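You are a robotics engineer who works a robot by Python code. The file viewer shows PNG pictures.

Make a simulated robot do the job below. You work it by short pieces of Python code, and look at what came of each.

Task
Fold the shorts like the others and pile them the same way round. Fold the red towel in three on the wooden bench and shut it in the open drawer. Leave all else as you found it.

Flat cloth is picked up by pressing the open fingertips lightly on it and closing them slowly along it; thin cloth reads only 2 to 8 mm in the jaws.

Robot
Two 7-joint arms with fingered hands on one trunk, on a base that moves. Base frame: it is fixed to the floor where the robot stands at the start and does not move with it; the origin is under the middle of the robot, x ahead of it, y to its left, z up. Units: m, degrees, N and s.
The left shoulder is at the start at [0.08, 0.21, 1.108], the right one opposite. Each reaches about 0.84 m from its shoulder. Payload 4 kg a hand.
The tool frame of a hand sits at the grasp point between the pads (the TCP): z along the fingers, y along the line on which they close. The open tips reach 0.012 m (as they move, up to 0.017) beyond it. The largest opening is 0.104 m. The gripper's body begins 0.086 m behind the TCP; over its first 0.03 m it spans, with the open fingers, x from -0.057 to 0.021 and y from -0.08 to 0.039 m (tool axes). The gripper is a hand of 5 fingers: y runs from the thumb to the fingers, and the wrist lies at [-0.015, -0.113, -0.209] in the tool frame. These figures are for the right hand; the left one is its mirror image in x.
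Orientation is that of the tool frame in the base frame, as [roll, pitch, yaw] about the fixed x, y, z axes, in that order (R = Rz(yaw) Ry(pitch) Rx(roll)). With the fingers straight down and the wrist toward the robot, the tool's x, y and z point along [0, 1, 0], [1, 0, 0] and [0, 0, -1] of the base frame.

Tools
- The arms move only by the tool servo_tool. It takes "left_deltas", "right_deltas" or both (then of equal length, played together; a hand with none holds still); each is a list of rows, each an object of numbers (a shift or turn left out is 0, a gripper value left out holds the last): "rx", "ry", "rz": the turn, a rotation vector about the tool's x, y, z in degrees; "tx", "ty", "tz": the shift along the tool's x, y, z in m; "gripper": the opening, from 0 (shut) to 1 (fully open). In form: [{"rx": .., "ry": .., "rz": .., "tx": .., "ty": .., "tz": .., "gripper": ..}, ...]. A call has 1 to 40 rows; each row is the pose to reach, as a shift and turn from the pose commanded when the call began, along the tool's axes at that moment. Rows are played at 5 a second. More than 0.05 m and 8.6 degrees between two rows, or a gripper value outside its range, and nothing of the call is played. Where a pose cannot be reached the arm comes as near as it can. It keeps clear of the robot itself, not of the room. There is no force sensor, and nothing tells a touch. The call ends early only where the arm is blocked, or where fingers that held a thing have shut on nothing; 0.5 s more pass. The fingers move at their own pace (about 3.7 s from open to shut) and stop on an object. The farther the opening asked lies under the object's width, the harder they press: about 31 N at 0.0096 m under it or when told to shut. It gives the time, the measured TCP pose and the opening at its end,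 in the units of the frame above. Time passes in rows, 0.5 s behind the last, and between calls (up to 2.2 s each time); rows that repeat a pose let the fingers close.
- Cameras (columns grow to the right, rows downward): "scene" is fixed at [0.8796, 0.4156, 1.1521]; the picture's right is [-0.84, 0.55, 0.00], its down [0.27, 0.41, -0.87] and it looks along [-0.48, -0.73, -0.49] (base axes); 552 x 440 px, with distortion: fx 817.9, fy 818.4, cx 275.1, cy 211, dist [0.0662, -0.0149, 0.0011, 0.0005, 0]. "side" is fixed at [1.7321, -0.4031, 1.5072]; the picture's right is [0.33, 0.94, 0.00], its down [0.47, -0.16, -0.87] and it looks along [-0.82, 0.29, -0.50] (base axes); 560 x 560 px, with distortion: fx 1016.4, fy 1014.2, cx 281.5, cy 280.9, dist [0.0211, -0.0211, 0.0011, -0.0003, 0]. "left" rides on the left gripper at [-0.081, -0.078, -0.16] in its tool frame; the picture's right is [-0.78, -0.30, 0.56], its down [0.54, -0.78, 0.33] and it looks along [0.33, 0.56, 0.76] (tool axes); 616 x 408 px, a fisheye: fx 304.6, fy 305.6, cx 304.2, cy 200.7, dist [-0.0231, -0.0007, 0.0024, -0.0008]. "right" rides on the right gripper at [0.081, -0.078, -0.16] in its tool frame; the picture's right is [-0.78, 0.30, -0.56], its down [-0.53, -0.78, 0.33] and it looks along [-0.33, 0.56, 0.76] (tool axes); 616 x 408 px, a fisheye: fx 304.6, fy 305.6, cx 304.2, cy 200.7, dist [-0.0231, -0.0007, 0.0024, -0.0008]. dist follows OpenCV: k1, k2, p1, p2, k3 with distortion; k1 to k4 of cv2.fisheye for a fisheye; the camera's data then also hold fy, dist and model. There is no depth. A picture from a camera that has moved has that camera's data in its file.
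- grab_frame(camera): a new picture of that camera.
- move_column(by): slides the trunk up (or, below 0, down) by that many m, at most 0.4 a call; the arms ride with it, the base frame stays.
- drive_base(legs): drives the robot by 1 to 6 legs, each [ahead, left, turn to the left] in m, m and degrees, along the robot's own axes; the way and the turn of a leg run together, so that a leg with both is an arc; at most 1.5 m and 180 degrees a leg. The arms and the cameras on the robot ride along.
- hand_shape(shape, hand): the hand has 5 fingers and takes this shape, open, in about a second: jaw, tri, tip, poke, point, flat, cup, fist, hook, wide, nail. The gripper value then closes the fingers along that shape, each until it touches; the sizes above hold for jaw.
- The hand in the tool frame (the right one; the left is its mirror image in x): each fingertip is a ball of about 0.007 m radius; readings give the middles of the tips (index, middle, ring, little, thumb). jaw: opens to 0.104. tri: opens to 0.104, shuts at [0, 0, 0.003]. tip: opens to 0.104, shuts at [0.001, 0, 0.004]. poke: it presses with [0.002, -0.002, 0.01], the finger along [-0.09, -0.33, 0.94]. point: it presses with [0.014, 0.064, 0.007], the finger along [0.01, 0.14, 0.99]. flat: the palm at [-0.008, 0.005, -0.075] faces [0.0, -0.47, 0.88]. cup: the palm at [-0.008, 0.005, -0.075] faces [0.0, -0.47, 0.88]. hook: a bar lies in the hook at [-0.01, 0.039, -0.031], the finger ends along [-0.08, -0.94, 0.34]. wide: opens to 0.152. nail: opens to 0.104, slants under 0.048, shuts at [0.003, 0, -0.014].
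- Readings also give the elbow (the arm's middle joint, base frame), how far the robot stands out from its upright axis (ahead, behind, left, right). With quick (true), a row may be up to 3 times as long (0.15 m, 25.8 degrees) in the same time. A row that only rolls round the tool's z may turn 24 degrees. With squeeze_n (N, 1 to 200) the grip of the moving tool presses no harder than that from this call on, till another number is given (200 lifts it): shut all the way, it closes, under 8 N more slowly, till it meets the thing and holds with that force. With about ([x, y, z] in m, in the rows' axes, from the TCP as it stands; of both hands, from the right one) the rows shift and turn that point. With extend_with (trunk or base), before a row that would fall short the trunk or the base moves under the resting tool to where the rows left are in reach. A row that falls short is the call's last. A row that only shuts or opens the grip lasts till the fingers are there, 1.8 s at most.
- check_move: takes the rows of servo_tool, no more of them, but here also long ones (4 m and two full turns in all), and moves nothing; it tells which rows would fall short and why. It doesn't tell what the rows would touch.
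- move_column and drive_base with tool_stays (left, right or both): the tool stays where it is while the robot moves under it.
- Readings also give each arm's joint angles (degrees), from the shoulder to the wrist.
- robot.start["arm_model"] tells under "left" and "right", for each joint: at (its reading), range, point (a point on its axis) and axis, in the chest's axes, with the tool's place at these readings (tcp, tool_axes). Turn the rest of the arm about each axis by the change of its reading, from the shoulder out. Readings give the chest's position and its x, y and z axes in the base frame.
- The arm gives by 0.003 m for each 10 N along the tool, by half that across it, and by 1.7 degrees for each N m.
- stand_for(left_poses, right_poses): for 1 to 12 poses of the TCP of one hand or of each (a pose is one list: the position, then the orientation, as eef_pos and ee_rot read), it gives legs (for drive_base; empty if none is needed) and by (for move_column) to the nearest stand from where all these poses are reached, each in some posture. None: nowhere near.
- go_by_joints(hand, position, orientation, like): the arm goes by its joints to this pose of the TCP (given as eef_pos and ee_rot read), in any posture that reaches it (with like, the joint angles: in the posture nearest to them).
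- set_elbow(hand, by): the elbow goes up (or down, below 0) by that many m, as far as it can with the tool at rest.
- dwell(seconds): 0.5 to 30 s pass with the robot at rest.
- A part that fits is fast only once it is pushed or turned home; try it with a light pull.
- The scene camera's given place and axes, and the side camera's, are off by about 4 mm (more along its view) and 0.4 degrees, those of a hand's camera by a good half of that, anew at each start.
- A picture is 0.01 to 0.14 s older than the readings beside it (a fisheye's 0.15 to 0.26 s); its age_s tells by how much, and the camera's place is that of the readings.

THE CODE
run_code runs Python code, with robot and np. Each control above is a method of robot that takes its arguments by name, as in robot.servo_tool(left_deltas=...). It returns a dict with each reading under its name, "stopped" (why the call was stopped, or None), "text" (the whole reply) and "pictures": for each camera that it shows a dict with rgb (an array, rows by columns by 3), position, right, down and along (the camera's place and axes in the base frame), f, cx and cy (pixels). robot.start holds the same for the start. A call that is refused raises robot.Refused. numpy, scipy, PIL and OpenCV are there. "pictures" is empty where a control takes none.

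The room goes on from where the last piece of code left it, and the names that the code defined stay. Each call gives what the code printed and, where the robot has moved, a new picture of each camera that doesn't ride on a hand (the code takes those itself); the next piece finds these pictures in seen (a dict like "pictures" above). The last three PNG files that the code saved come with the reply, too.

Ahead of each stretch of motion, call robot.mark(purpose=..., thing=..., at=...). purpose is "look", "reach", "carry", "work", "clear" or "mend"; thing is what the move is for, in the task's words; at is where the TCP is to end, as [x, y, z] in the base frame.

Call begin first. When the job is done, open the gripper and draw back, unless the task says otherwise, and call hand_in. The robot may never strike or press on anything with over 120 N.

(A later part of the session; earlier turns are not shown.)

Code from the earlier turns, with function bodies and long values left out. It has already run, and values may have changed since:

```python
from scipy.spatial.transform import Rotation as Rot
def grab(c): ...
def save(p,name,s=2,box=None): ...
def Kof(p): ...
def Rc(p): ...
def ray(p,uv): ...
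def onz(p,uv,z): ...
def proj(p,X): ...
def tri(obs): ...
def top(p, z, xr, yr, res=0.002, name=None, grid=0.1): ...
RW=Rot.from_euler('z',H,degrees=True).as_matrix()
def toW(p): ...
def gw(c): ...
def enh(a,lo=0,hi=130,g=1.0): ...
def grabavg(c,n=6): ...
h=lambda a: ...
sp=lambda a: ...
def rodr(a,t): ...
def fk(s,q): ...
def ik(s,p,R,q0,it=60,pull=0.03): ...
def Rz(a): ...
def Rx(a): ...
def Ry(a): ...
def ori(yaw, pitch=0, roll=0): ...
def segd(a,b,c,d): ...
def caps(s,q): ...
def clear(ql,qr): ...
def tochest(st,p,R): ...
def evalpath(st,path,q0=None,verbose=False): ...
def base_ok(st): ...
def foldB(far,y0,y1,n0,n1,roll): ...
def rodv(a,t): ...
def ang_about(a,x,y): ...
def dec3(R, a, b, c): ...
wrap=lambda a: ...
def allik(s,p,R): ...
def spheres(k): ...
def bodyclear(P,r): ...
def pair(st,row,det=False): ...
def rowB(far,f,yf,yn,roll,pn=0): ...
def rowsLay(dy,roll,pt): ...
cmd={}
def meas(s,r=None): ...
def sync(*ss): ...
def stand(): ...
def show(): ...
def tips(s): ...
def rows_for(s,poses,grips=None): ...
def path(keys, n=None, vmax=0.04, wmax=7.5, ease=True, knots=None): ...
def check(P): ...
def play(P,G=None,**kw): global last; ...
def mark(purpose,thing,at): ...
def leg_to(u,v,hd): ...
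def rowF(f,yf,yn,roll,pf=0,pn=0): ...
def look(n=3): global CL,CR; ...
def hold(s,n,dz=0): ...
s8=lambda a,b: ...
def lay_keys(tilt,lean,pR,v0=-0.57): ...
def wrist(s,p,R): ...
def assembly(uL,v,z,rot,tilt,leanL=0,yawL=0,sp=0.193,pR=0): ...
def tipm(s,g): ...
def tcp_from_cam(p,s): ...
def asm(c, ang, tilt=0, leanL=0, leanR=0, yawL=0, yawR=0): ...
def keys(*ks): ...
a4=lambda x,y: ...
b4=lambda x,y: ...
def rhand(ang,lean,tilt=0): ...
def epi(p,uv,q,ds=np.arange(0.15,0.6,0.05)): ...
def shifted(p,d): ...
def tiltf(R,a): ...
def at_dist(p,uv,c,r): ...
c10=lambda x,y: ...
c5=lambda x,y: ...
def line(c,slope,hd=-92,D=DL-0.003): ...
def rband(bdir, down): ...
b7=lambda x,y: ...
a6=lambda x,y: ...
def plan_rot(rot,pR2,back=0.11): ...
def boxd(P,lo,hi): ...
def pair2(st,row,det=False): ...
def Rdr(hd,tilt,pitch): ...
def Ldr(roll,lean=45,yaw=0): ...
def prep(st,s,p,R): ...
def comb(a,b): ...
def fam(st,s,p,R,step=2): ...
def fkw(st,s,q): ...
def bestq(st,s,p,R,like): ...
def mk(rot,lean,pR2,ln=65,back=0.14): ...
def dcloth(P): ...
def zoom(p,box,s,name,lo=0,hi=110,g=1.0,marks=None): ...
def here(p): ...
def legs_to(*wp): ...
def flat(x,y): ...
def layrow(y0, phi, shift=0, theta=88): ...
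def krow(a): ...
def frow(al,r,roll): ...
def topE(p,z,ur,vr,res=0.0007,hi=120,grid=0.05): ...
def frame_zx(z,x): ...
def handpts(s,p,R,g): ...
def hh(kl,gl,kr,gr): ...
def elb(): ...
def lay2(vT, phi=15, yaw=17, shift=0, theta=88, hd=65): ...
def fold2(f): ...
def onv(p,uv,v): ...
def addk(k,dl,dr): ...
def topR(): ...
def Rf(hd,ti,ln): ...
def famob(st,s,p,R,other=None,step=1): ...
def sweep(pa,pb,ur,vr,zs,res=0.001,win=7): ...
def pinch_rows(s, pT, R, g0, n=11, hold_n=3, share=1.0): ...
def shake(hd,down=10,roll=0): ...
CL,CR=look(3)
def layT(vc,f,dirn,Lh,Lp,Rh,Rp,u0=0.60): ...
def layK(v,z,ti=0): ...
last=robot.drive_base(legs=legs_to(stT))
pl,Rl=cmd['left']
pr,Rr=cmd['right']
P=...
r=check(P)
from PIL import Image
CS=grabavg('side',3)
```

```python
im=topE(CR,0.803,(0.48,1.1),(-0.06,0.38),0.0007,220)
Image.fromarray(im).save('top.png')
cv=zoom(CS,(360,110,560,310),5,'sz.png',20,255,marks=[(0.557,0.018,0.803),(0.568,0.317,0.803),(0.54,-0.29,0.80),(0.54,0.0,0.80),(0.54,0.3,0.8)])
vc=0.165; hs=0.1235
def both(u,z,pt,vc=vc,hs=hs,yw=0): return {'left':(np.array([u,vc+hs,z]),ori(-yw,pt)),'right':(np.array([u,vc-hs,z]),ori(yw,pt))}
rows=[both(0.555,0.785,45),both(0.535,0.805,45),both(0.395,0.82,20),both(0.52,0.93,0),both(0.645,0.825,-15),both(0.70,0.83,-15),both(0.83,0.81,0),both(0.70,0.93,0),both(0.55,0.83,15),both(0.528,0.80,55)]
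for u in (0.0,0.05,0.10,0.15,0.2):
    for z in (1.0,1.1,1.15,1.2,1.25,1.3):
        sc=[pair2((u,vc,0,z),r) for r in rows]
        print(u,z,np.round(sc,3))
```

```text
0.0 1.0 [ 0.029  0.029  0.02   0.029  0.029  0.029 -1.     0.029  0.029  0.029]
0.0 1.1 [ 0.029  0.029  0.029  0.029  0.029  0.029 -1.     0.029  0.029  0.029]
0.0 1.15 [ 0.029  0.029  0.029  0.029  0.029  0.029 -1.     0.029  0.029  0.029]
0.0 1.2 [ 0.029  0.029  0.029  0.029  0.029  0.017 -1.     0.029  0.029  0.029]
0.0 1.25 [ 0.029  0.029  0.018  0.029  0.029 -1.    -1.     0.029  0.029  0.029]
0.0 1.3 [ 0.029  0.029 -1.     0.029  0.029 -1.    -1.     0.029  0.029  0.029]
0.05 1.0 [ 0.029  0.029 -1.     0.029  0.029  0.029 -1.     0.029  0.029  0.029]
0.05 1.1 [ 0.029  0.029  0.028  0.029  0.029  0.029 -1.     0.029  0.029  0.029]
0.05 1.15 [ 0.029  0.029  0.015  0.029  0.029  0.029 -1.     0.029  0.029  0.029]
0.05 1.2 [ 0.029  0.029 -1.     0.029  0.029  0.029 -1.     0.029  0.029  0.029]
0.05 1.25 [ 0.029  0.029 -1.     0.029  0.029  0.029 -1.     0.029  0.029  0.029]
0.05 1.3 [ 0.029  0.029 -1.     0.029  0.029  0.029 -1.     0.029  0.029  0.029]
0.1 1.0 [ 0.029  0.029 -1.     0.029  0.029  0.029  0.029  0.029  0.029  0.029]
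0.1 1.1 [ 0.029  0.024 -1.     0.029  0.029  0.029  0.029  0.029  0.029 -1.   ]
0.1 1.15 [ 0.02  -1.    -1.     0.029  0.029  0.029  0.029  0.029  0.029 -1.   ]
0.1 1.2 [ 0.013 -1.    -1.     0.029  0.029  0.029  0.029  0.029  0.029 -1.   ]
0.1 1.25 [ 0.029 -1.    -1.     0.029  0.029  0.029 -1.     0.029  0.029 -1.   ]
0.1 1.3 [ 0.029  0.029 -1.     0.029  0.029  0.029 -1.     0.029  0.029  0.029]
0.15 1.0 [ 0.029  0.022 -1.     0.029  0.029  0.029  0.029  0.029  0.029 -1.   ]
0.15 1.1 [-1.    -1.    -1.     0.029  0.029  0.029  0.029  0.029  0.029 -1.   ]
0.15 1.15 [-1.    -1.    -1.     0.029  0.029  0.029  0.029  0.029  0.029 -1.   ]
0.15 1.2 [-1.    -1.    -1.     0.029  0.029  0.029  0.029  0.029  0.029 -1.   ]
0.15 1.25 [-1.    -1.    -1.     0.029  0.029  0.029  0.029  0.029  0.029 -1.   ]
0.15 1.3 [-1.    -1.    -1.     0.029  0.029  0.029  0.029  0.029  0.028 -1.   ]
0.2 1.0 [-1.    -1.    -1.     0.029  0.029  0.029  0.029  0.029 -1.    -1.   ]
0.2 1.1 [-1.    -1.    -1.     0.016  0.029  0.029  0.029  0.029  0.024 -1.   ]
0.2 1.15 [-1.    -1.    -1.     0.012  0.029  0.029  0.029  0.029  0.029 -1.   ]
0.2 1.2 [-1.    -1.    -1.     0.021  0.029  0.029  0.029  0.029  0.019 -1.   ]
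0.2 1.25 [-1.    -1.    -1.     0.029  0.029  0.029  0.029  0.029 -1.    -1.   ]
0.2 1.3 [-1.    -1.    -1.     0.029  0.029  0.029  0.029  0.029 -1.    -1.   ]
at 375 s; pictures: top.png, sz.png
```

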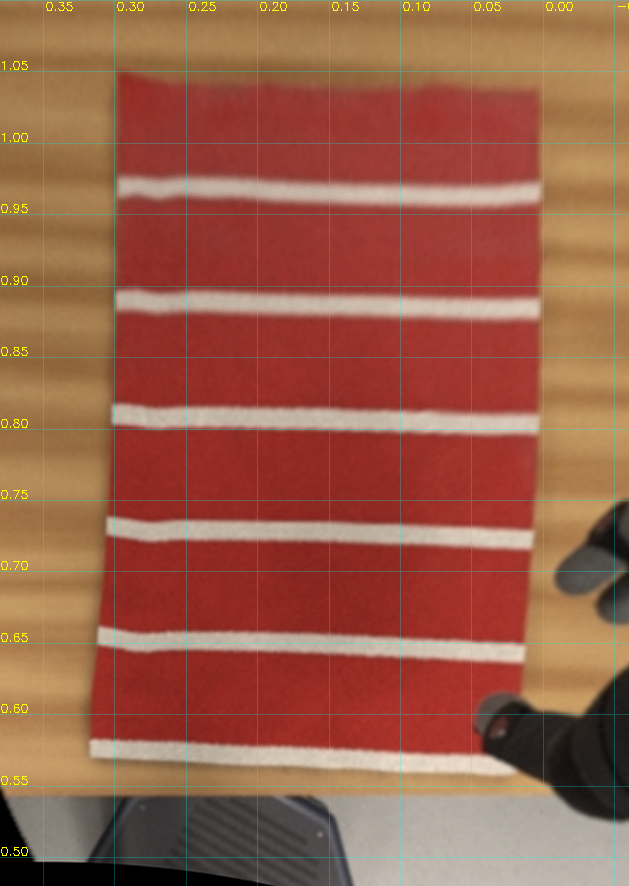

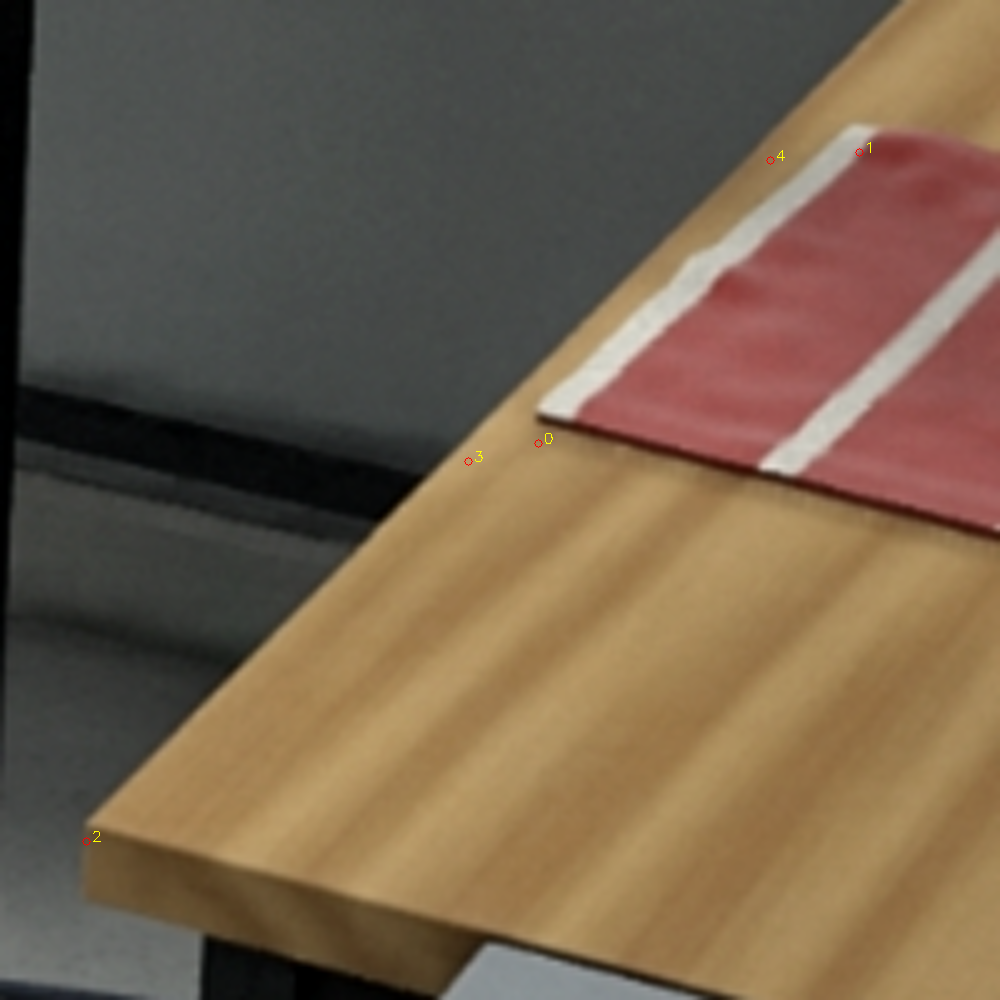

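```python
for px in [(403,57),(403,78),(745,122),(1110,168),(975,122),(985,80),(1025,40)]:
    q=((px[0]+0.5)/2-0.5,(px[1]+0.5)/2-0.5)
    print(px,[np.round(onv(CS,np.array([q]),v_),3) for v_ in (0.6,0.65,0.7,0.8)])
rows=[both(0.555,0.785,45),both(0.535,0.805,45),both(0.395,0.82,10),both(0.52,0.93,0),both(0.645,0.825,-15),both(0.70,0.83,-15),both(0.83,0.81,0),both(0.70,0.93,0),both(0.55,0.83,15),both(0.528,0.80,55)]
for u in (0.04,0.06,0.08):
    for z in (1.0,1.05,1.1,1.15):
        sc=[pair2((u,vc,0,z),r) for r in rows]
        print(u,z,np.round(sc,3))
for r in rows[1:5]:
    print(r['left'][0]); fam((0.05,vc,0,1.1),'left',*r['left'],step=4)
```

```text
(403, 57) [array([-0.353,  0.6  ,  0.813]), array([-0.387,  0.65 ,  0.796]), array([-0.421,  0.7  ,  0.779]), array([-0.49 ,  0.8  ,  0.745])]
(403, 78) [array([-0.354,  0.6  ,  0.787]), array([-0.388,  0.65 ,  0.769]), array([-0.423,  0.7  ,  0.751]), array([-0.491,  0.8  ,  0.716])]
(745, 122) [array([0.109, 0.6  , 0.804]), array([0.086, 0.65 , 0.787]), array([0.063, 0.7  , 0.769]), array([0.017, 0.8  , 0.735])]
(1110, 168) [array([0.524, 0.6  , 0.82 ]), array([0.511, 0.65 , 0.803]), array([0.498, 0.7  , 0.786]), array([0.473, 0.8  , 0.753])]
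(975, 122) [array([0.376, 0.6  , 0.846]), array([0.359, 0.65 , 0.829]), array([0.343, 0.7  , 0.813]), array([0.31 , 0.8  , 0.781])]
(985, 80) [array([0.382, 0.6  , 0.892]), array([0.365, 0.65 , 0.876]), array([0.349, 0.7  , 0.861]), array([0.316, 0.8  , 0.831])]
(1025, 40) [array([0.419, 0.6  , 0.939]), array([0.404, 0.65 , 0.925]), array([0.389, 0.7  , 0.911]), array([0.358, 0.8  , 0.883])]
0.04 1.0 [ 0.029  0.029  0.012  0.029  0.029  0.029 -1.     0.029  0.029  0.029]
0.04 1.05 [ 0.029  0.029  0.017  0.029  0.029  0.029 -1.     0.029  0.029  0.029]
0.04 1.1 [ 0.029  0.029  0.029  0.029  0.029  0.029 -1.     0.029  0.029  0.029]
0.04 1.15 [ 0.029  0.029  0.029  0.029  0.029  0.029 -1.     0.029  0.029  0.029]
0.06 1.0 [ 0.029  0.029 -1.     0.029  0.029  0.029  0.024  0.029  0.029  0.029]
0.06 1.05 [ 0.029  0.029 -1.     0.029  0.029  0.029  0.023  0.029  0.029  0.029]
0.06 1.1 [0.029 0.029 0.022 0.029 0.029 0.029 0.016 0.029 0.029 0.029]
0.06 1.15 [ 0.029  0.029  0.029  0.029  0.029  0.029 -1.     0.029  0.029  0.02 ]
0.08 1.0 [ 0.029  0.029 -1.     0.029  0.029  0.029  0.029  0.029  0.029  0.029]
0.08 1.05 [ 0.029  0.029 -1.     0.029  0.029  0.029  0.029  0.029  0.029  0.027]
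0.08 1.1 [0.029 0.029 0.012 0.029 0.029 0.029 0.029 0.029 0.029 0.013]
0.08 1.15 [ 0.029  0.025  0.029  0.029  0.029  0.029  0.029  0.029  0.029 -1.   ]
[0.535  0.2885 0.805 ]
[  99.   25. -139.  113.  -58.  -44.   76.] E [0.09 0.51 0.83] 0.19
[  67.   45. -129.  113.  -51.  -66.   95.] E [0.2  0.58 0.9 ] 0.204
[  45.   65. -134.  113.  -38.  -85.  114.] E [0.31 0.58 0.98] 0.205
[ -75.   77.  142.  113.   54.  -60. -129.] E [0.19 0.09 1.05] -0.012
[ -96.   58.  132.  113.   59.  -38. -110.] E [0.08 0.12 0.95] 0.038
[ 17. -19. -30. 113. -45. -17.  36.] E [0.01 0.35 0.82] 0.051
[0.395  0.2885 0.82  ]
[ 104.   19. -142.  140.  -18.  -89.   37.] E [0.09 0.48 0.82] 0.082
[  66.   43. -119.  140.   -6.  -95.   66.] E [0.2  0.57 0.89] 0.082
[  48.   69. -120.  140.    8.  -95.   97.] E [0.3 0.6 1. ] 0.082
[  31.   94. -129.  140.   20.  -88.  126.] E [0.37 0.54 1.13] 0.082
[ -74.  113.  143.  140.   11.  -46. -124.] E [0.19 0.11 1.23] -0.018
[-96.  91. 127. 140.  -8. -45. -82.] E [0.08 0.08 1.12] -0.052
[-53. -15.  19. 140. -21. -86.  30.] E [0.07 0.45 0.81] 0.082
[0.52   0.2885 0.93  ]
[ -58.   58.   54.  114.  -46. -101.  -27.] E [0.25 0.16 0.93] 0.08
[  33.   64.  -61.  114.   39. -107.   53.] E [0.34 0.54 0.96] 0.196
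[ 42.  90. -81. 114.  59. -87.  71.] E [0.34 0.59 1.09] 0.208
[ 42. 116. -98. 114.  73. -62.  82.] E [0.31 0.57 1.24] 0.19
[-72.  95.  84. 114. -71. -66. -48.] E [0.2  0.09 1.13] -0.01
[-65.  69.  66. 114. -56. -90. -35.] E [0.23 0.12 0.99] 0.038
[0.645  0.2885 0.825 ]
[-35.  60.  50.  70. -39. -89. -14.] E [0.33 0.22 0.94] 0.118
[-16.  50.  13.  70. -12. -97.   2.] E [0.34 0.31 0.89] 0.145
[  7.  53. -28.  70.  16. -96.  20.] E [0.35 0.41 0.91] 0.168
[ 22.  66. -62.  70.  43. -87.  36.] E [0.37 0.49 0.97] 0.187
[ 26.  83. -90.  70.  68. -72.  46.] E [0.39 0.52 1.07] 0.199
[  22.  101. -117.   70.   93.  -54.   50.] E [0.39 0.5  1.17] 0.19
[ -29.  113.  143.   70. -129.  -36.  -20.] E [0.36 0.23 1.23] 0.107
[-41.  99. 113.  70. -96. -53. -30.] E [0.34 0.17 1.15] 0.094
[-44.  81.  86.  70. -70. -71. -27.] E [0.33 0.16 1.05] 0.086
[-38.  64.  58.  70. -46. -86. -17.] E [0.33 0.2  0.96] 0.109
at 375 s; pictures: none, as the robot has not moved
```

```python
st=stand(); stT=(0.04,0.165,0.0,1.13); dR=Rz(st[2]-stT[2]); dz=st[3]-stT[3]
pre=both(0.52,0.90,40)
preH={s:(here(pre[s][0])+[0,0,dz],dR@pre[s][1]) for s in pre}
print(preH['left'][0],preH['right'][0])
fam(stT,'right',*pre['right'],step=2)
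like=np.array([45,70,-115,115,-10,-90,100])
qR=bestq(stT,'right',*pre['right'],like); print(qR.round())
q0=np.array(last['right_joint angles'])
for t in np.linspace(0,1,9):
    q=q0+(qR-q0)*t; p,R=fkw(st,'right',q); o=fk('right',q)
    print(round(t,2),p.round(3),R[:,2].round(2),[ (Rz(st[2])@np.array(x)+[st[0],st[1],st[3]]).round(2) for x in (o[2] if np.ndim(o[2])>1 else [o[2]])][-4:], hh(meas('left'),0.3,(p,R),0.35))
```

```text
[0.72738748 0.08531072 1.0216    ] [ 0.60393282 -0.12862373  1.0216    ]
[-103.   51.  116.  125.   14.  -34.  -60.] E [0.05 0.18 0.95] 0.014
[-95.  64. 119. 125.  25. -39. -83.] E [0.07 0.23 1.01] 0.021
[ -87.   76.  124.  125.   31.  -46. -102.] E [0.11 0.25 1.07] -0.025
[ -79.   87.  130.  125.   34.  -53. -117.] E [0.16 0.25 1.13] -0.032
[ -69.   97.  138.  125.   34.  -61. -131.] E [0.21 0.24 1.18] 0.005
[  21.  102. -142.  125.   -2.  -93.  141.] E [ 0.38 -0.16  1.21] 0.157
[  32.   92. -134.  125.  -10.  -91.  127.] E [ 0.36 -0.21  1.16] 0.16
[  41.   81. -127.  125.  -17.  -88.  114.] E [ 0.33 -0.25  1.1 ] 0.161
[  49.   69. -121.  125.  -23.  -83.  100.] E [ 0.29 -0.27  1.04] 0.161
[  57.   57. -117.  125.  -28.  -77.   87.] E [ 0.24 -0.27  0.98] 0.161
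[  65.   44. -115.  125.  -32.  -70.   74.] E [ 0.19 -0.25  0.92] 0.159
[  75.   31. -116.  125.  -34.  -62.   61.] E [ 0.14 -0.21  0.88] 0.156
[  91.   19. -123.  125.  -34.  -54.   48.] E [ 0.1  -0.15  0.85] 0.152
[-42. -10.  19. 125. -32. -46.  32.] E [ 0.06 -0.09  0.84] 0.131
[ 31. -14. -46. 125. -25. -39.  14.] E [ 0.04 -0.01  0.84] 0.058
[-89. -19.  57. 125. -34. -54.  48.] E [ 0.1  -0.15  0.85] 0.152
[  49.   69. -121.  125.  -23.  -83.  100.]
0.0 [0.617 0.119 1.001] [ 0.01 -0.   -1.  ] [array([0.26, 0.21, 1.05]), array([0.34, 0.19, 1.11]), array([0.51, 0.17, 1.21]), array([0.55, 0.15, 1.15])] (0.159, 26, 27)
0.12 [0.6   0.091 0.957] [ 0.05 -0.07 -1.  ] [array([0.24, 0.16, 1.  ]), array([0.31, 0.15, 1.06]), array([0.49, 0.16, 1.16]), array([0.53, 0.13, 1.1 ])] (0.195, 27, 27)
0.25 [0.586 0.054 0.927] [ 0.1  -0.14 -0.98] [array([0.21, 0.09, 0.97]), array([0.29, 0.1 , 1.02]), array([0.47, 0.14, 1.11]), array([0.51, 0.11, 1.07])] (0.23, 27, 27)
0.38 [0.578 0.014 0.913] [ 0.17 -0.21 -0.96] [array([0.2 , 0.01, 0.95]), array([0.27, 0.04, 1.01]), array([0.45, 0.11, 1.09]), array([0.49, 0.08, 1.04])] (0.265, 27, 27)
0.5 [ 0.575 -0.027  0.913] [ 0.25 -0.26 -0.93] [array([ 0.19, -0.06,  0.96]), array([ 0.26, -0.02,  1.01]), array([0.43, 0.08, 1.07]), array([0.48, 0.04, 1.03])] (0.296, 27, 27)
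0.62 [ 0.578 -0.064  0.926] [ 0.33 -0.29 -0.9 ] [array([ 0.2 , -0.14,  0.98]), array([ 0.26, -0.08,  1.02]), array([0.42, 0.05, 1.06]), array([0.47, 0.01, 1.03])] (0.32, 27, 27)
0.75 [ 0.585 -0.094  0.95 ] [ 0.41 -0.32 -0.86] [array([ 0.21, -0.2 ,  1.03]), array([ 0.27, -0.13,  1.05]), array([0.41, 0.02, 1.07]), array([ 0.46, -0.02,  1.04])] (0.338, 27, 27)
0.88 [ 0.594 -0.116  0.983] [ 0.49 -0.32 -0.81] [array([ 0.23, -0.25,  1.09]), array([ 0.28, -0.17,  1.1 ]), array([ 0.41, -0.01,  1.09]), array([ 0.46, -0.05,  1.07])] (0.35, 27, 27)
1.0 [ 0.604 -0.129  1.022] [ 0.56 -0.32 -0.77] [array([ 0.25, -0.28,  1.16]), array([ 0.29, -0.2 ,  1.15]), array([ 0.4 , -0.03,  1.11]), array([ 0.46, -0.07,  1.09])] (0.357, 27, 27)
at 375 s; pictures: none, as the robot has not moved
```

```python
mark('reach','red towel, near corners',pre['right'][0])
p,R=preH['right']
try:
    last=robot.go_by_joints(hand='right',position=[float(x) for x in RW@p],orientation=[float(x) for x in Rot.from_matrix(RW@R).as_euler('xyz',degrees=True)],like=[float(x) for x in qR])
    sync('right'); print(last['text'][:200]); show()
    P=path({'left':[preH['left']],'right':[preH['right']]})
    r=check(P)
    if 'every row' in r['text']:
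        play(P,{'left':0.75,'right':0.75}); show()
except robot.Refused as e: print('refused',e)
```

```text
t: 380.0
left_eef_pos: [0.4446, 0.8595, 1.0012]
left_ee_rot: [175.2, 0.1, 130.9]
left_width: 0.0304
left_shape: jaw
left_fingertips: [[-0.0062, 0.0222, 0.0041], [0.0107, 0.0229, 0.0036], [0.0278, 0.02
t 380.0 stopped None stand [  0.25    0.218 -29.988   1.251]
left [0.8988 0.3586 1.0012] err [-1.2 -1.4  1.2] rot [-0.1  0.2 -0. ] w 0.0304 q [83.2, 67.7, -82.3, 102.1, 39.5, -71.7, 47.1]
right [ 0.6038 -0.1281  1.0212] err [0. 0. 0.] rot [0. 0. 0.] w 0.0353 q [51.5, 66.0, -120.1, 125.9, -24.9, -81.9, 96.1]
every row is in reach
left fingertips at the last pose, as now bent (base frame): [[0.514, 0.537, 1.033], [0.512, 0.554, 1.034], [0.506, 0.569, 1.037], [0.497, 0.584, 1.047], [0.477, 0.537, 1.004]]
right fingertips at the last pose, as now bent (base frame): [[0.561, 0.308, 1.035], [0.565, 0.291, 1.035], [0.566, 0.275, 1.039], [0.563, 0.258, 1.049], [0.524, 0.294, 1.003]]
t 383.3 stopped None stand [  0.25    0.218 -29.988   1.251]
left [0.7272 0.084  1.0217] err [-0.2 -1.4  0.1] rot [ 0.   0.1 -0. ] w 0.0782 q [67.4, 39.2, -114.7, 125.4, -33.5, -67.9, 69.3]
right [ 0.6035 -0.1294  1.0213] err [-0.4 -0.8 -0.3] rot [ 0.2  0.1 -0. ] w 0.0795 q [51.7, 66.0, -120.2, 125.7, -25.0, -81.7, 96.2]
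at 383 s; pictures: scene, side
```

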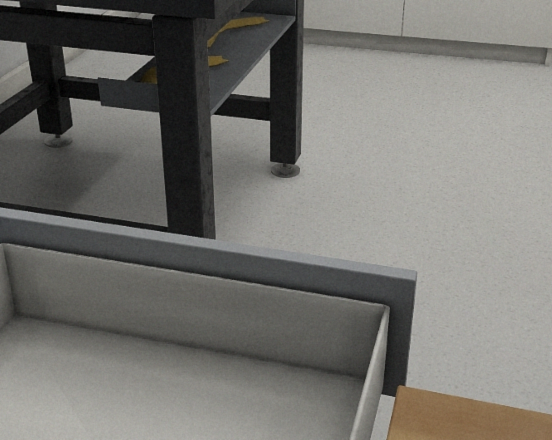

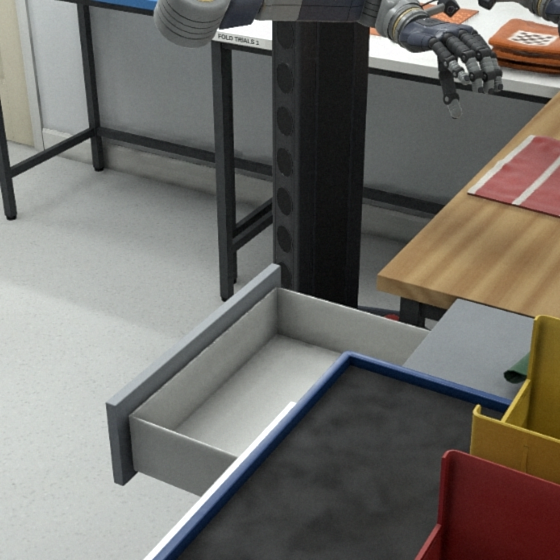

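```python
mark('reach','red towel, near corners',pre['right'][0])
last=robot.drive_base(legs=legs_to(stT[:3])); sync(); show()
if not last['stopped']:
    last=robot.move_column(by=round(stT[3]-stand()[3],3)); sync(); show()
look(3)
imL=topE(CL,0.803,(0.48,0.9),(-0.06,0.38),0.0007,220); imR=topE(CR,0.803,(0.48,0.9),(-0.06,0.38),0.0007,220)
Image.fromarray(np.hstack([imL,imR])).save('top.png')
```

```text
t 385.3 stopped None stand [0.04  0.167 0.232 1.251]
left [0.5227 0.2909 1.0207] err [0. 0. 0.] rot [0. 0. 0.] w 0.0782 q [67.4, 39.2, -114.7, 125.4, -33.4, -67.9, 69.3]
right [0.5243 0.0442 1.0207] err [0. 0. 0.] rot [0. 0. 0.] w 0.0795 q [51.5, 65.9, -120.4, 125.4, -25.7, -81.7, 96.4]
t 387.4 stopped None stand [0.04  0.167 0.224 1.13 ]
left [0.5199 0.2898 0.9019] err [0. 0. 0.] rot [0. 0. 0.] w 0.0782 q [67.4, 39.2, -114.6, 125.7, -33.4, -68.0, 69.1]
right [0.5218 0.0431 0.9016] err [0. 0. 0.] rot [0. 0. 0.] w 0.0795 q [51.6, 66.0, -120.3, 125.6, -25.6, -81.7, 96.3]
at 387 s; pictures: scene, side, left.png, right.png, top.png
```

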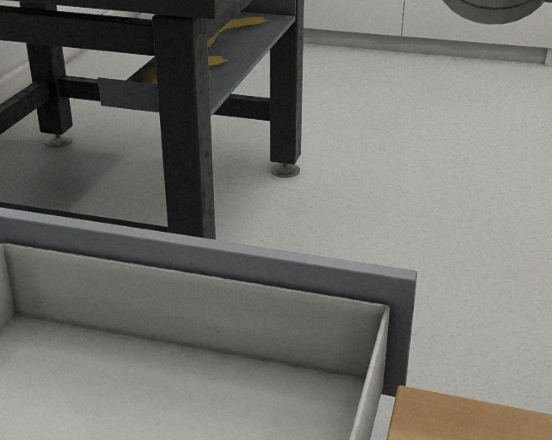

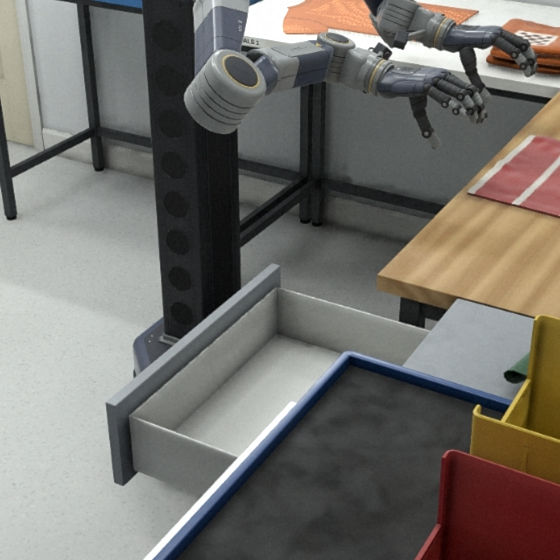

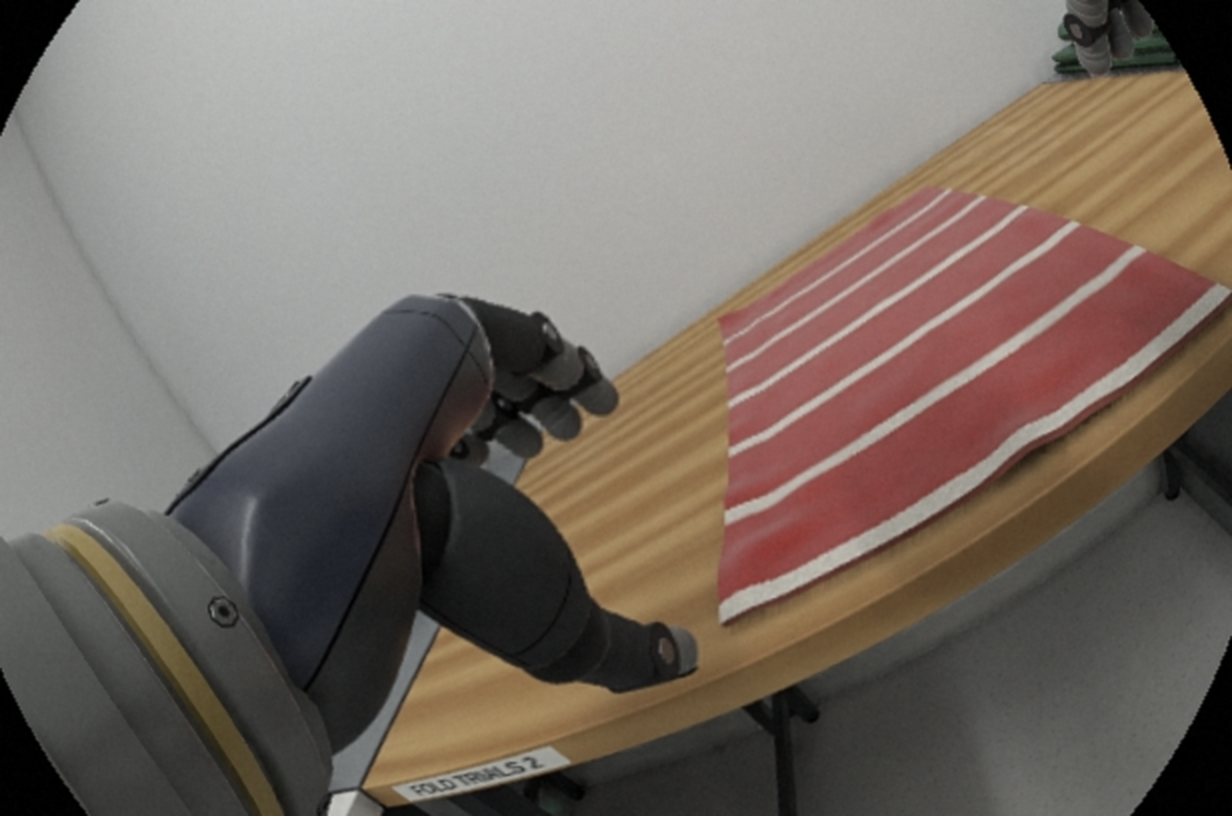

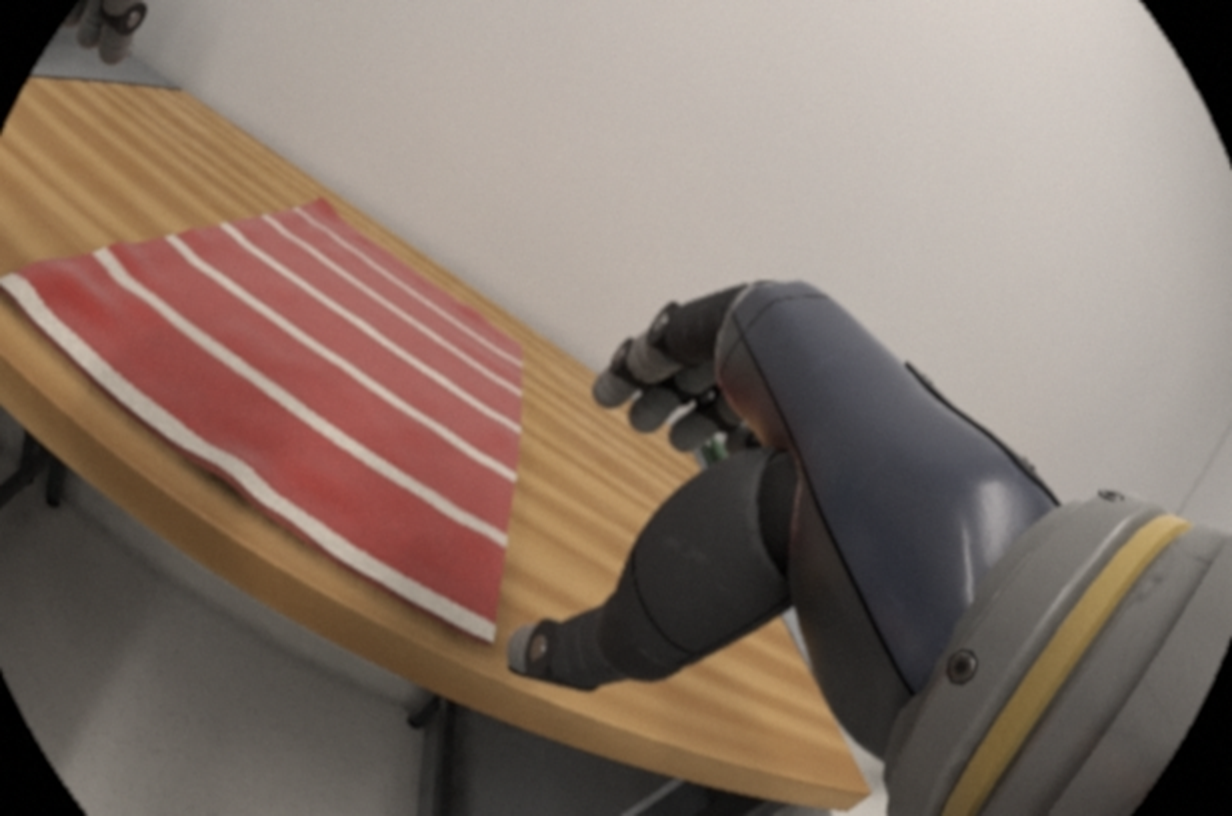

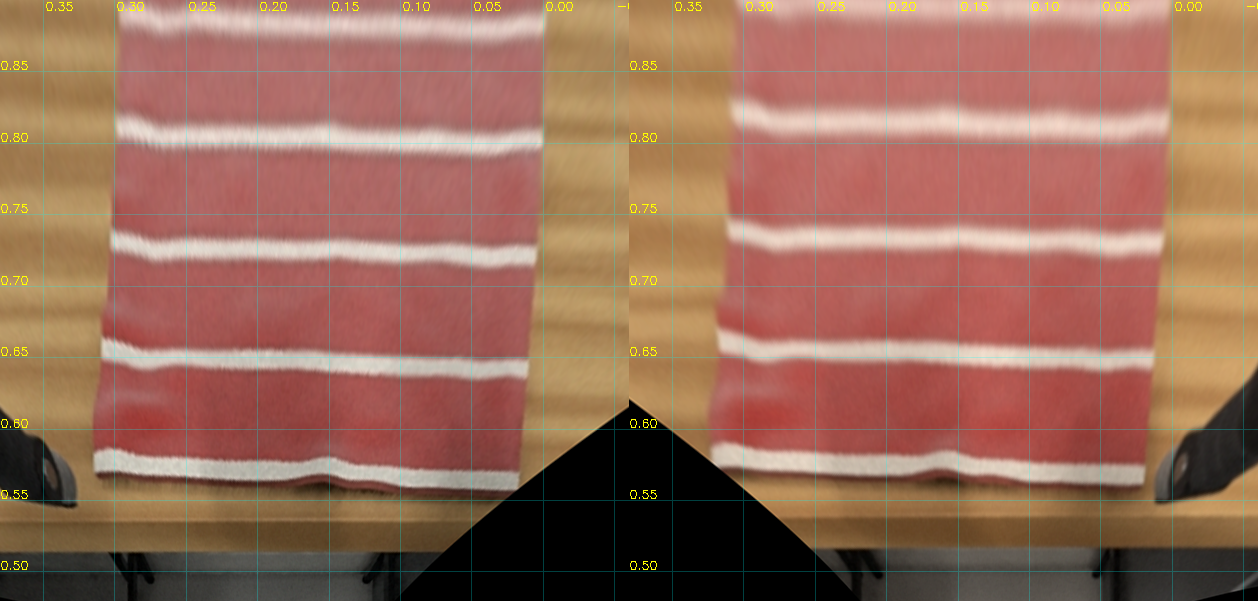

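```python
print(last['left_fingertips'],last['right_fingertips'])
def tipP(tip,R,g): return (np.array(tip,float)-R@np.array([0,0.007+0.052*g,0.004]),R)
Rp=ori(0,48); g1=0.95; vL,vR=0.290,0.043; zt=0.8068
k1={'left':tipP((0.592,vL,0.835),Rp,g1),'right':tipP((0.582,vR,0.835),Rp,g1)}
k2={'left':tipP((0.596,vL,zt),Rp,g1),'right':tipP((0.586,vR,zt),Rp,g1)}
k3={'left':tipP((0.544,vL,zt),Rp,g1),'right':tipP((0.544,vR,zt),Rp,g1)}
for k in (k1,k2): 
    for s in k: print(s,k[s][0].round(3),'thumb',(k[s][0]+Rp@np.array([0,-0.008-0.052*g1,0.003])).round(3))
P=path(keys(k1,k2),n=10,knots=[0,6,10]); r=check(P)
if 'every row' in r['text']:
    mark('reach','red towel, near corners',k2['right'][0])
    play(P,{'left':g1,'right':g1}); show(); print(last['left_fingertips'],last['right_fingertips'])
    look(2)
```

```text
[[-0.0059, 0.0455, 0.0039], [0.0113, 0.0462, 0.0045], [0.027, 0.0462, 0.0011], [0.042, 0.046, -0.0139], [-0.0001, -0.0466, 0.0035]] [[0.006, 0.0455, 0.0036], [-0.0111, 0.0458, 0.0033], [-0.0272, 0.0459, 0.0012], [-0.0421, 0.047, -0.014], [0.0003, -0.0473, 0.0028]]
left [0.551 0.29  0.796] thumb [0.515 0.29  0.751]
right [0.541 0.043 0.796] thumb [0.505 0.043 0.751]
left [0.555 0.29  0.768] thumb [0.519 0.29  0.723]
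right [0.545 0.043 0.768] thumb [0.509 0.043 0.723]
every row is in reach
left fingertips at the last pose, as now bent (base frame): [[0.26, 0.6, 0.798], [0.249, 0.613, 0.798], [0.236, 0.624, 0.8], [0.218, 0.628, 0.81], [0.208, 0.564, 0.73]]
right fingertips at the last pose, as now bent (base frame): [[0.406, 0.417, 0.798], [0.417, 0.405, 0.798], [0.426, 0.39, 0.8], [0.428, 0.373, 0.811], [0.362, 0.372, 0.73]]
t 389.8 stopped None stand [0.04  0.166 0.22  1.13 ]
left [0.555  0.2897 0.7689] err [-0.3 -0.3  1.3] rot [ 0.1 -0.5  0.1] w 0.0954 q [70.8, 33.8, -128.6, 94.9, -68.9, -55.2, 106.3]
right [0.545  0.0435 0.7689] err [-0.3  0.5  1.3] rot [ 0.  -0.6  0.1] w 0.0964 q [48.4, 52.6, -136.2, 96.4, -52.3, -78.3, 119.9]
[[-0.006, 0.0573, 0.0034], [0.0111, 0.0569, 0.0044], [0.0276, 0.0575, 0.0], [0.0429, 0.0555, -0.0188], [0.0002, -0.0576, 0.0024]] [[0.0052, 0.0577, 0.0031], [-0.0112, 0.059, 0.0041], [-0.029, 0.0576, 0.0004], [-0.043, 0.0552, -0.0178], [-0.0002, -0.057, 0.0022]]
at 390 s; pictures: scene, side, left.png, right.png
```

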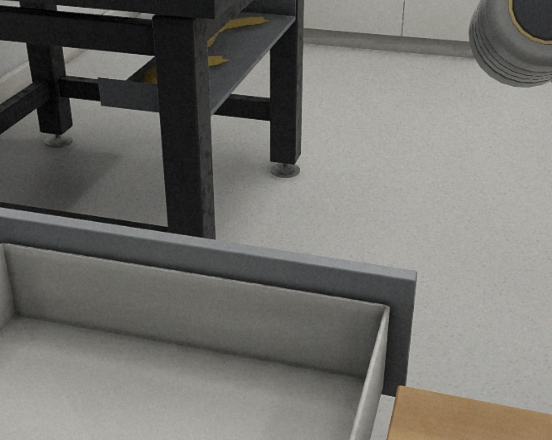

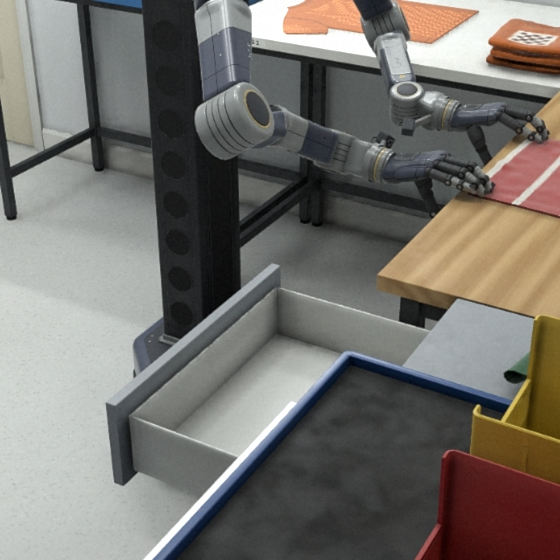

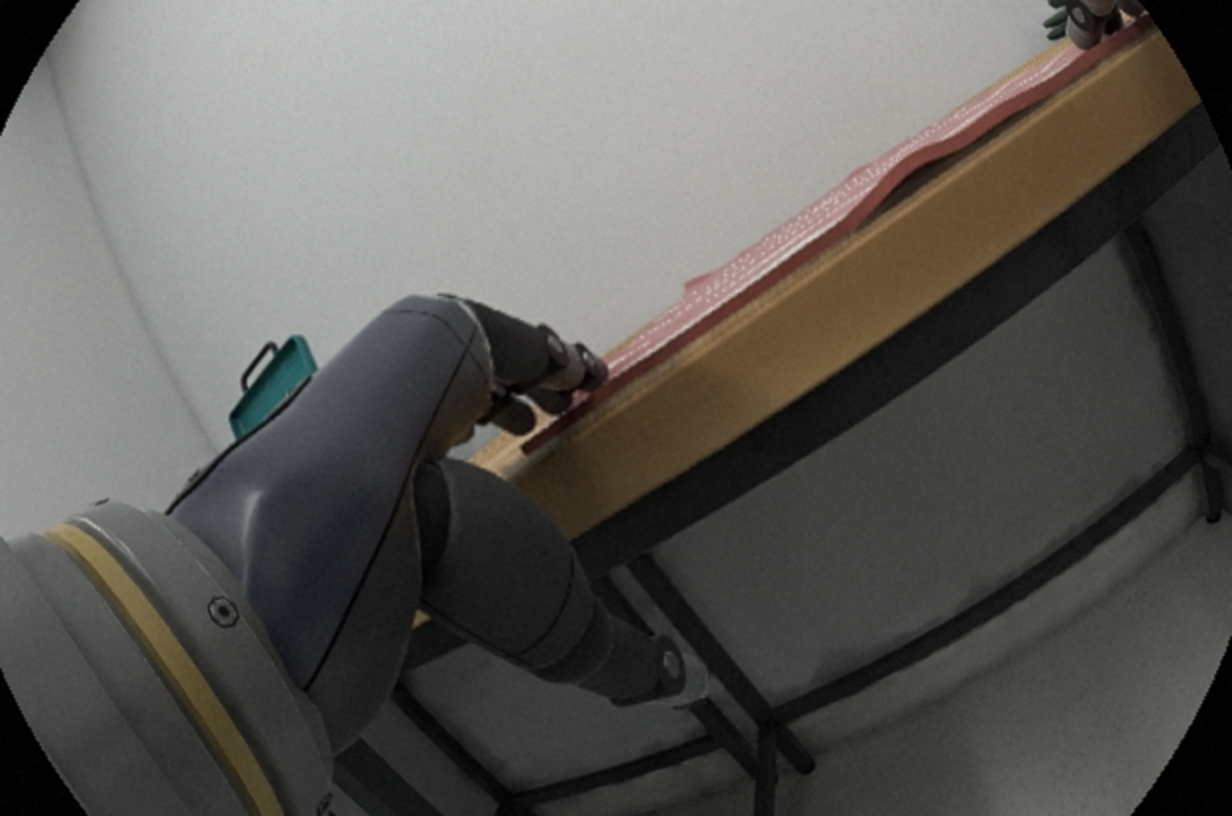

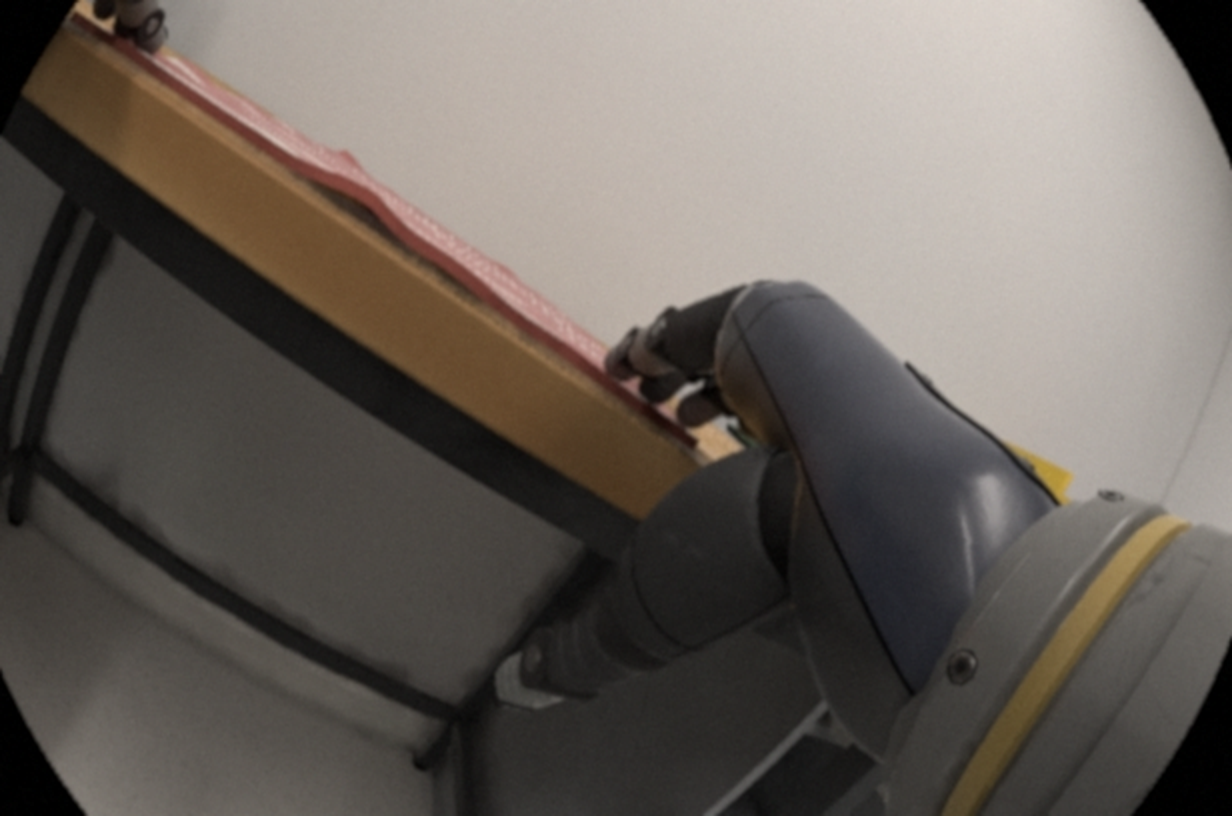

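```python
zt=0.8055
k2b={'left':tipP((0.594,vL,zt),Rp,g1),'right':tipP((0.584,vR,zt),Rp,g1)}
k3={'left':tipP((0.545,vL+0.001,zt),Rp,g1),'right':tipP((0.545,vR-0.001,zt),Rp,g1)}
P=path(keys(k2b,k3),n=7,knots=[0,1,7],ease=False)
mark('work','red towel, near corners',k3['right'][0])
play(P,{'left':g1,'right':g1}); show(); look(2)
```

```text
t 391.7 stopped None stand [0.04  0.167 0.22  1.13 ]
left [0.5054 0.2913 0.7688] err [1.1 0.3 2.5] rot [ 0.1 -0.7  0.1] w 0.0937 q [76.7, 37.3, -142.2, 100.6, -71.6, -63.7, 108.9]
right [0.505  0.0427 0.7699] err [0.7 0.7 3.6] rot [ 0.1 -1.1  0.1] w 0.0954 q [51.9, 51.2, -143.0, 100.8, -56.2, -84.1, 119.4]
at 392 s; pictures: scene, side, left.png, right.png
```

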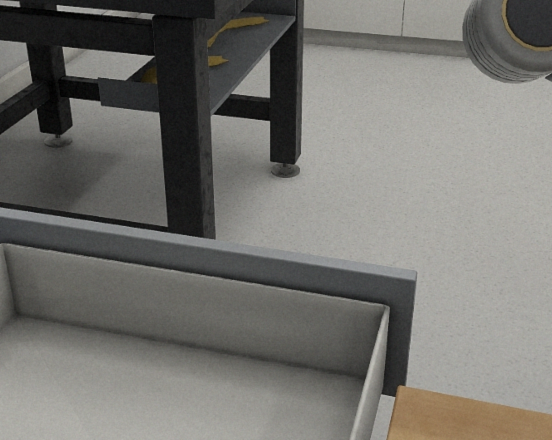

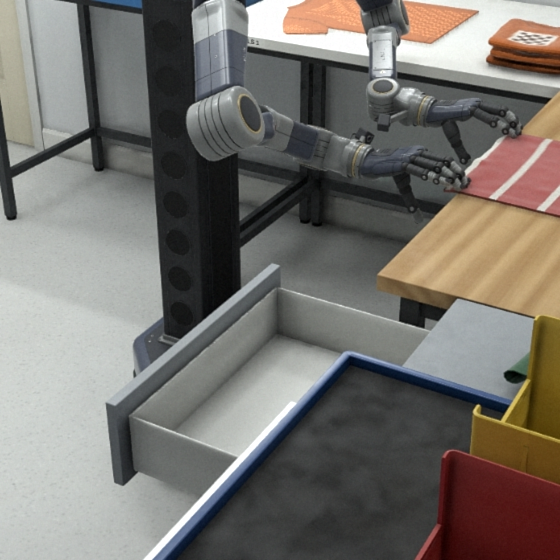

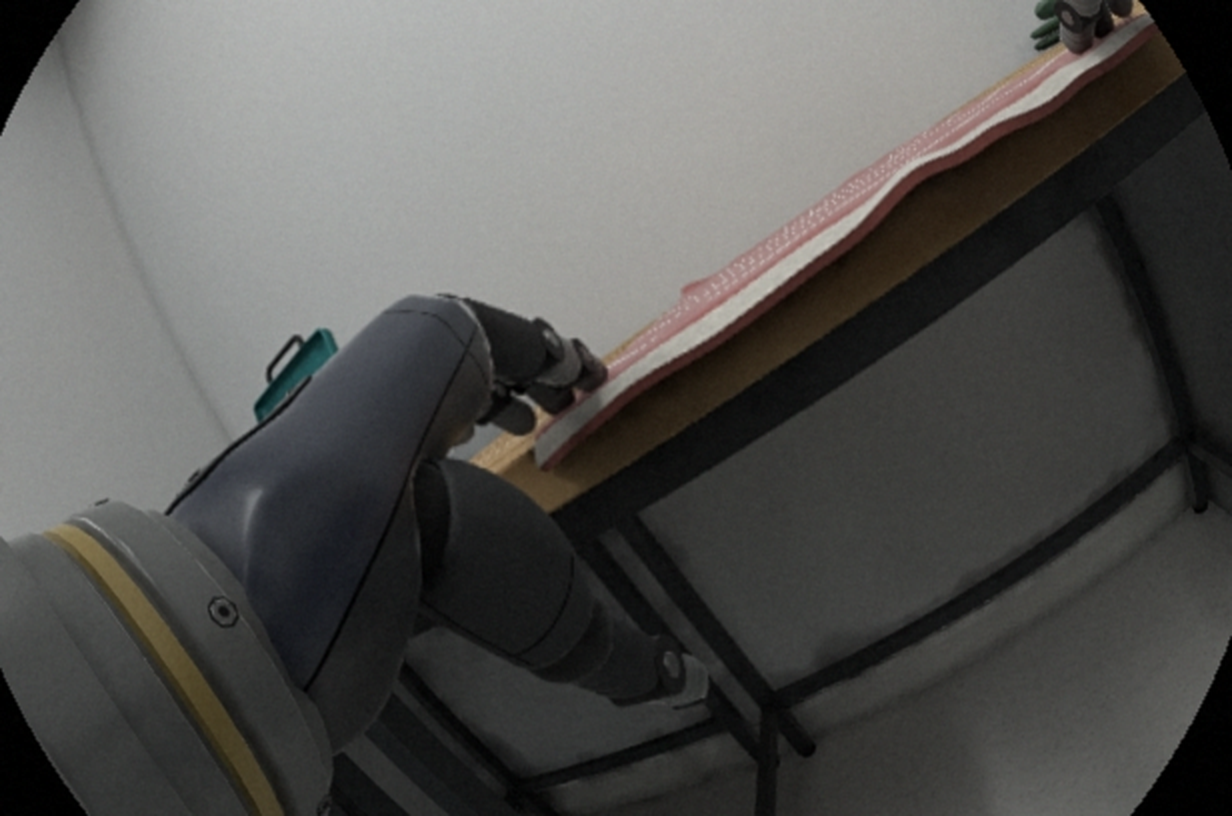

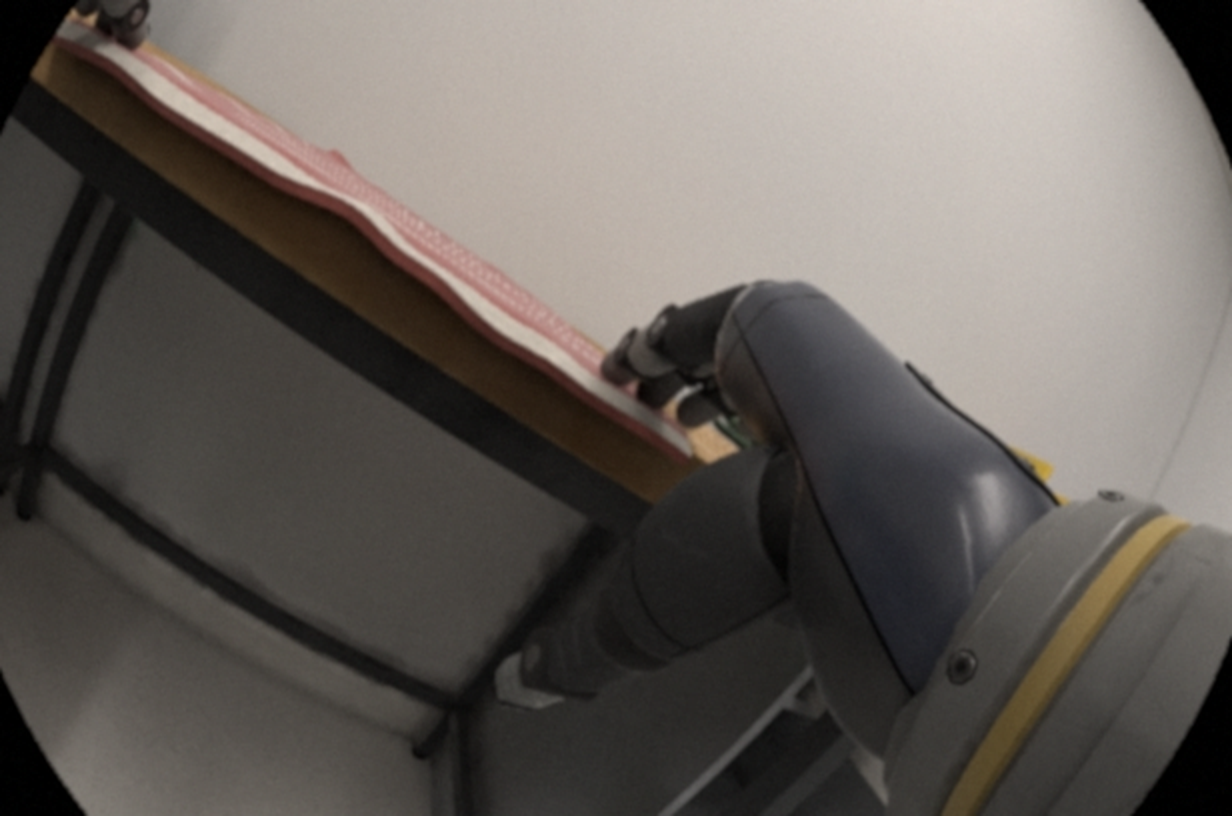

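```python
gs=list(np.linspace(g1,0,20)[1:])+[0,0,0]
P={}
for s,v_ in (('left',vL+0.001),('right',vR-0.001)):
    P[s]=[tipP((0.545-0.002*min(1,(i+1)/19),v_,0.8055+0.004*min(1,(i+1)/8)),Rp,g) for i,g in enumerate(gs)]
mark('reach','red towel, near corners',P['right'][-1][0])
play(P,{'left':gs,'right':gs}); show(); print(last['left_fingertips'],last['right_fingertips']); look(2)
```

```text
t 396.7 stopped None stand [0.04  0.166 0.224 1.13 ]
left [0.5352 0.2912 0.8062] err [-0.1  0.2 -0.8] rot [ 0.1 -0.  -0. ] w 0.0215 q [73.9, 37.3, -131.9, 105.2, -63.3, -58.6, 99.1]
right [0.5351 0.0428 0.8074] err [-0.3  0.8  0.4] rot [-0.1 -0.2  0.1] w 0.0211 q [50.7, 56.2, -135.3, 105.6, -49.3, -79.9, 114.2]
[[-0.0065, 0.0091, 0.0058], [0.0111, 0.0546, 0.0036], [0.028, 0.0247, 0.0005], [0.0437, 0.0225, -0.0107], [0.0001, -0.0061, 0.0039]] [[0.0059, 0.0551, 0.0043], [-0.012, 0.0099, 0.0064], [-0.0275, 0.0069, 0.0007], [-0.043, 0.0039, -0.0126], [0.0, -0.0045, 0.0042]]
at 397 s; pictures: scene, side, left.png, right.png
```

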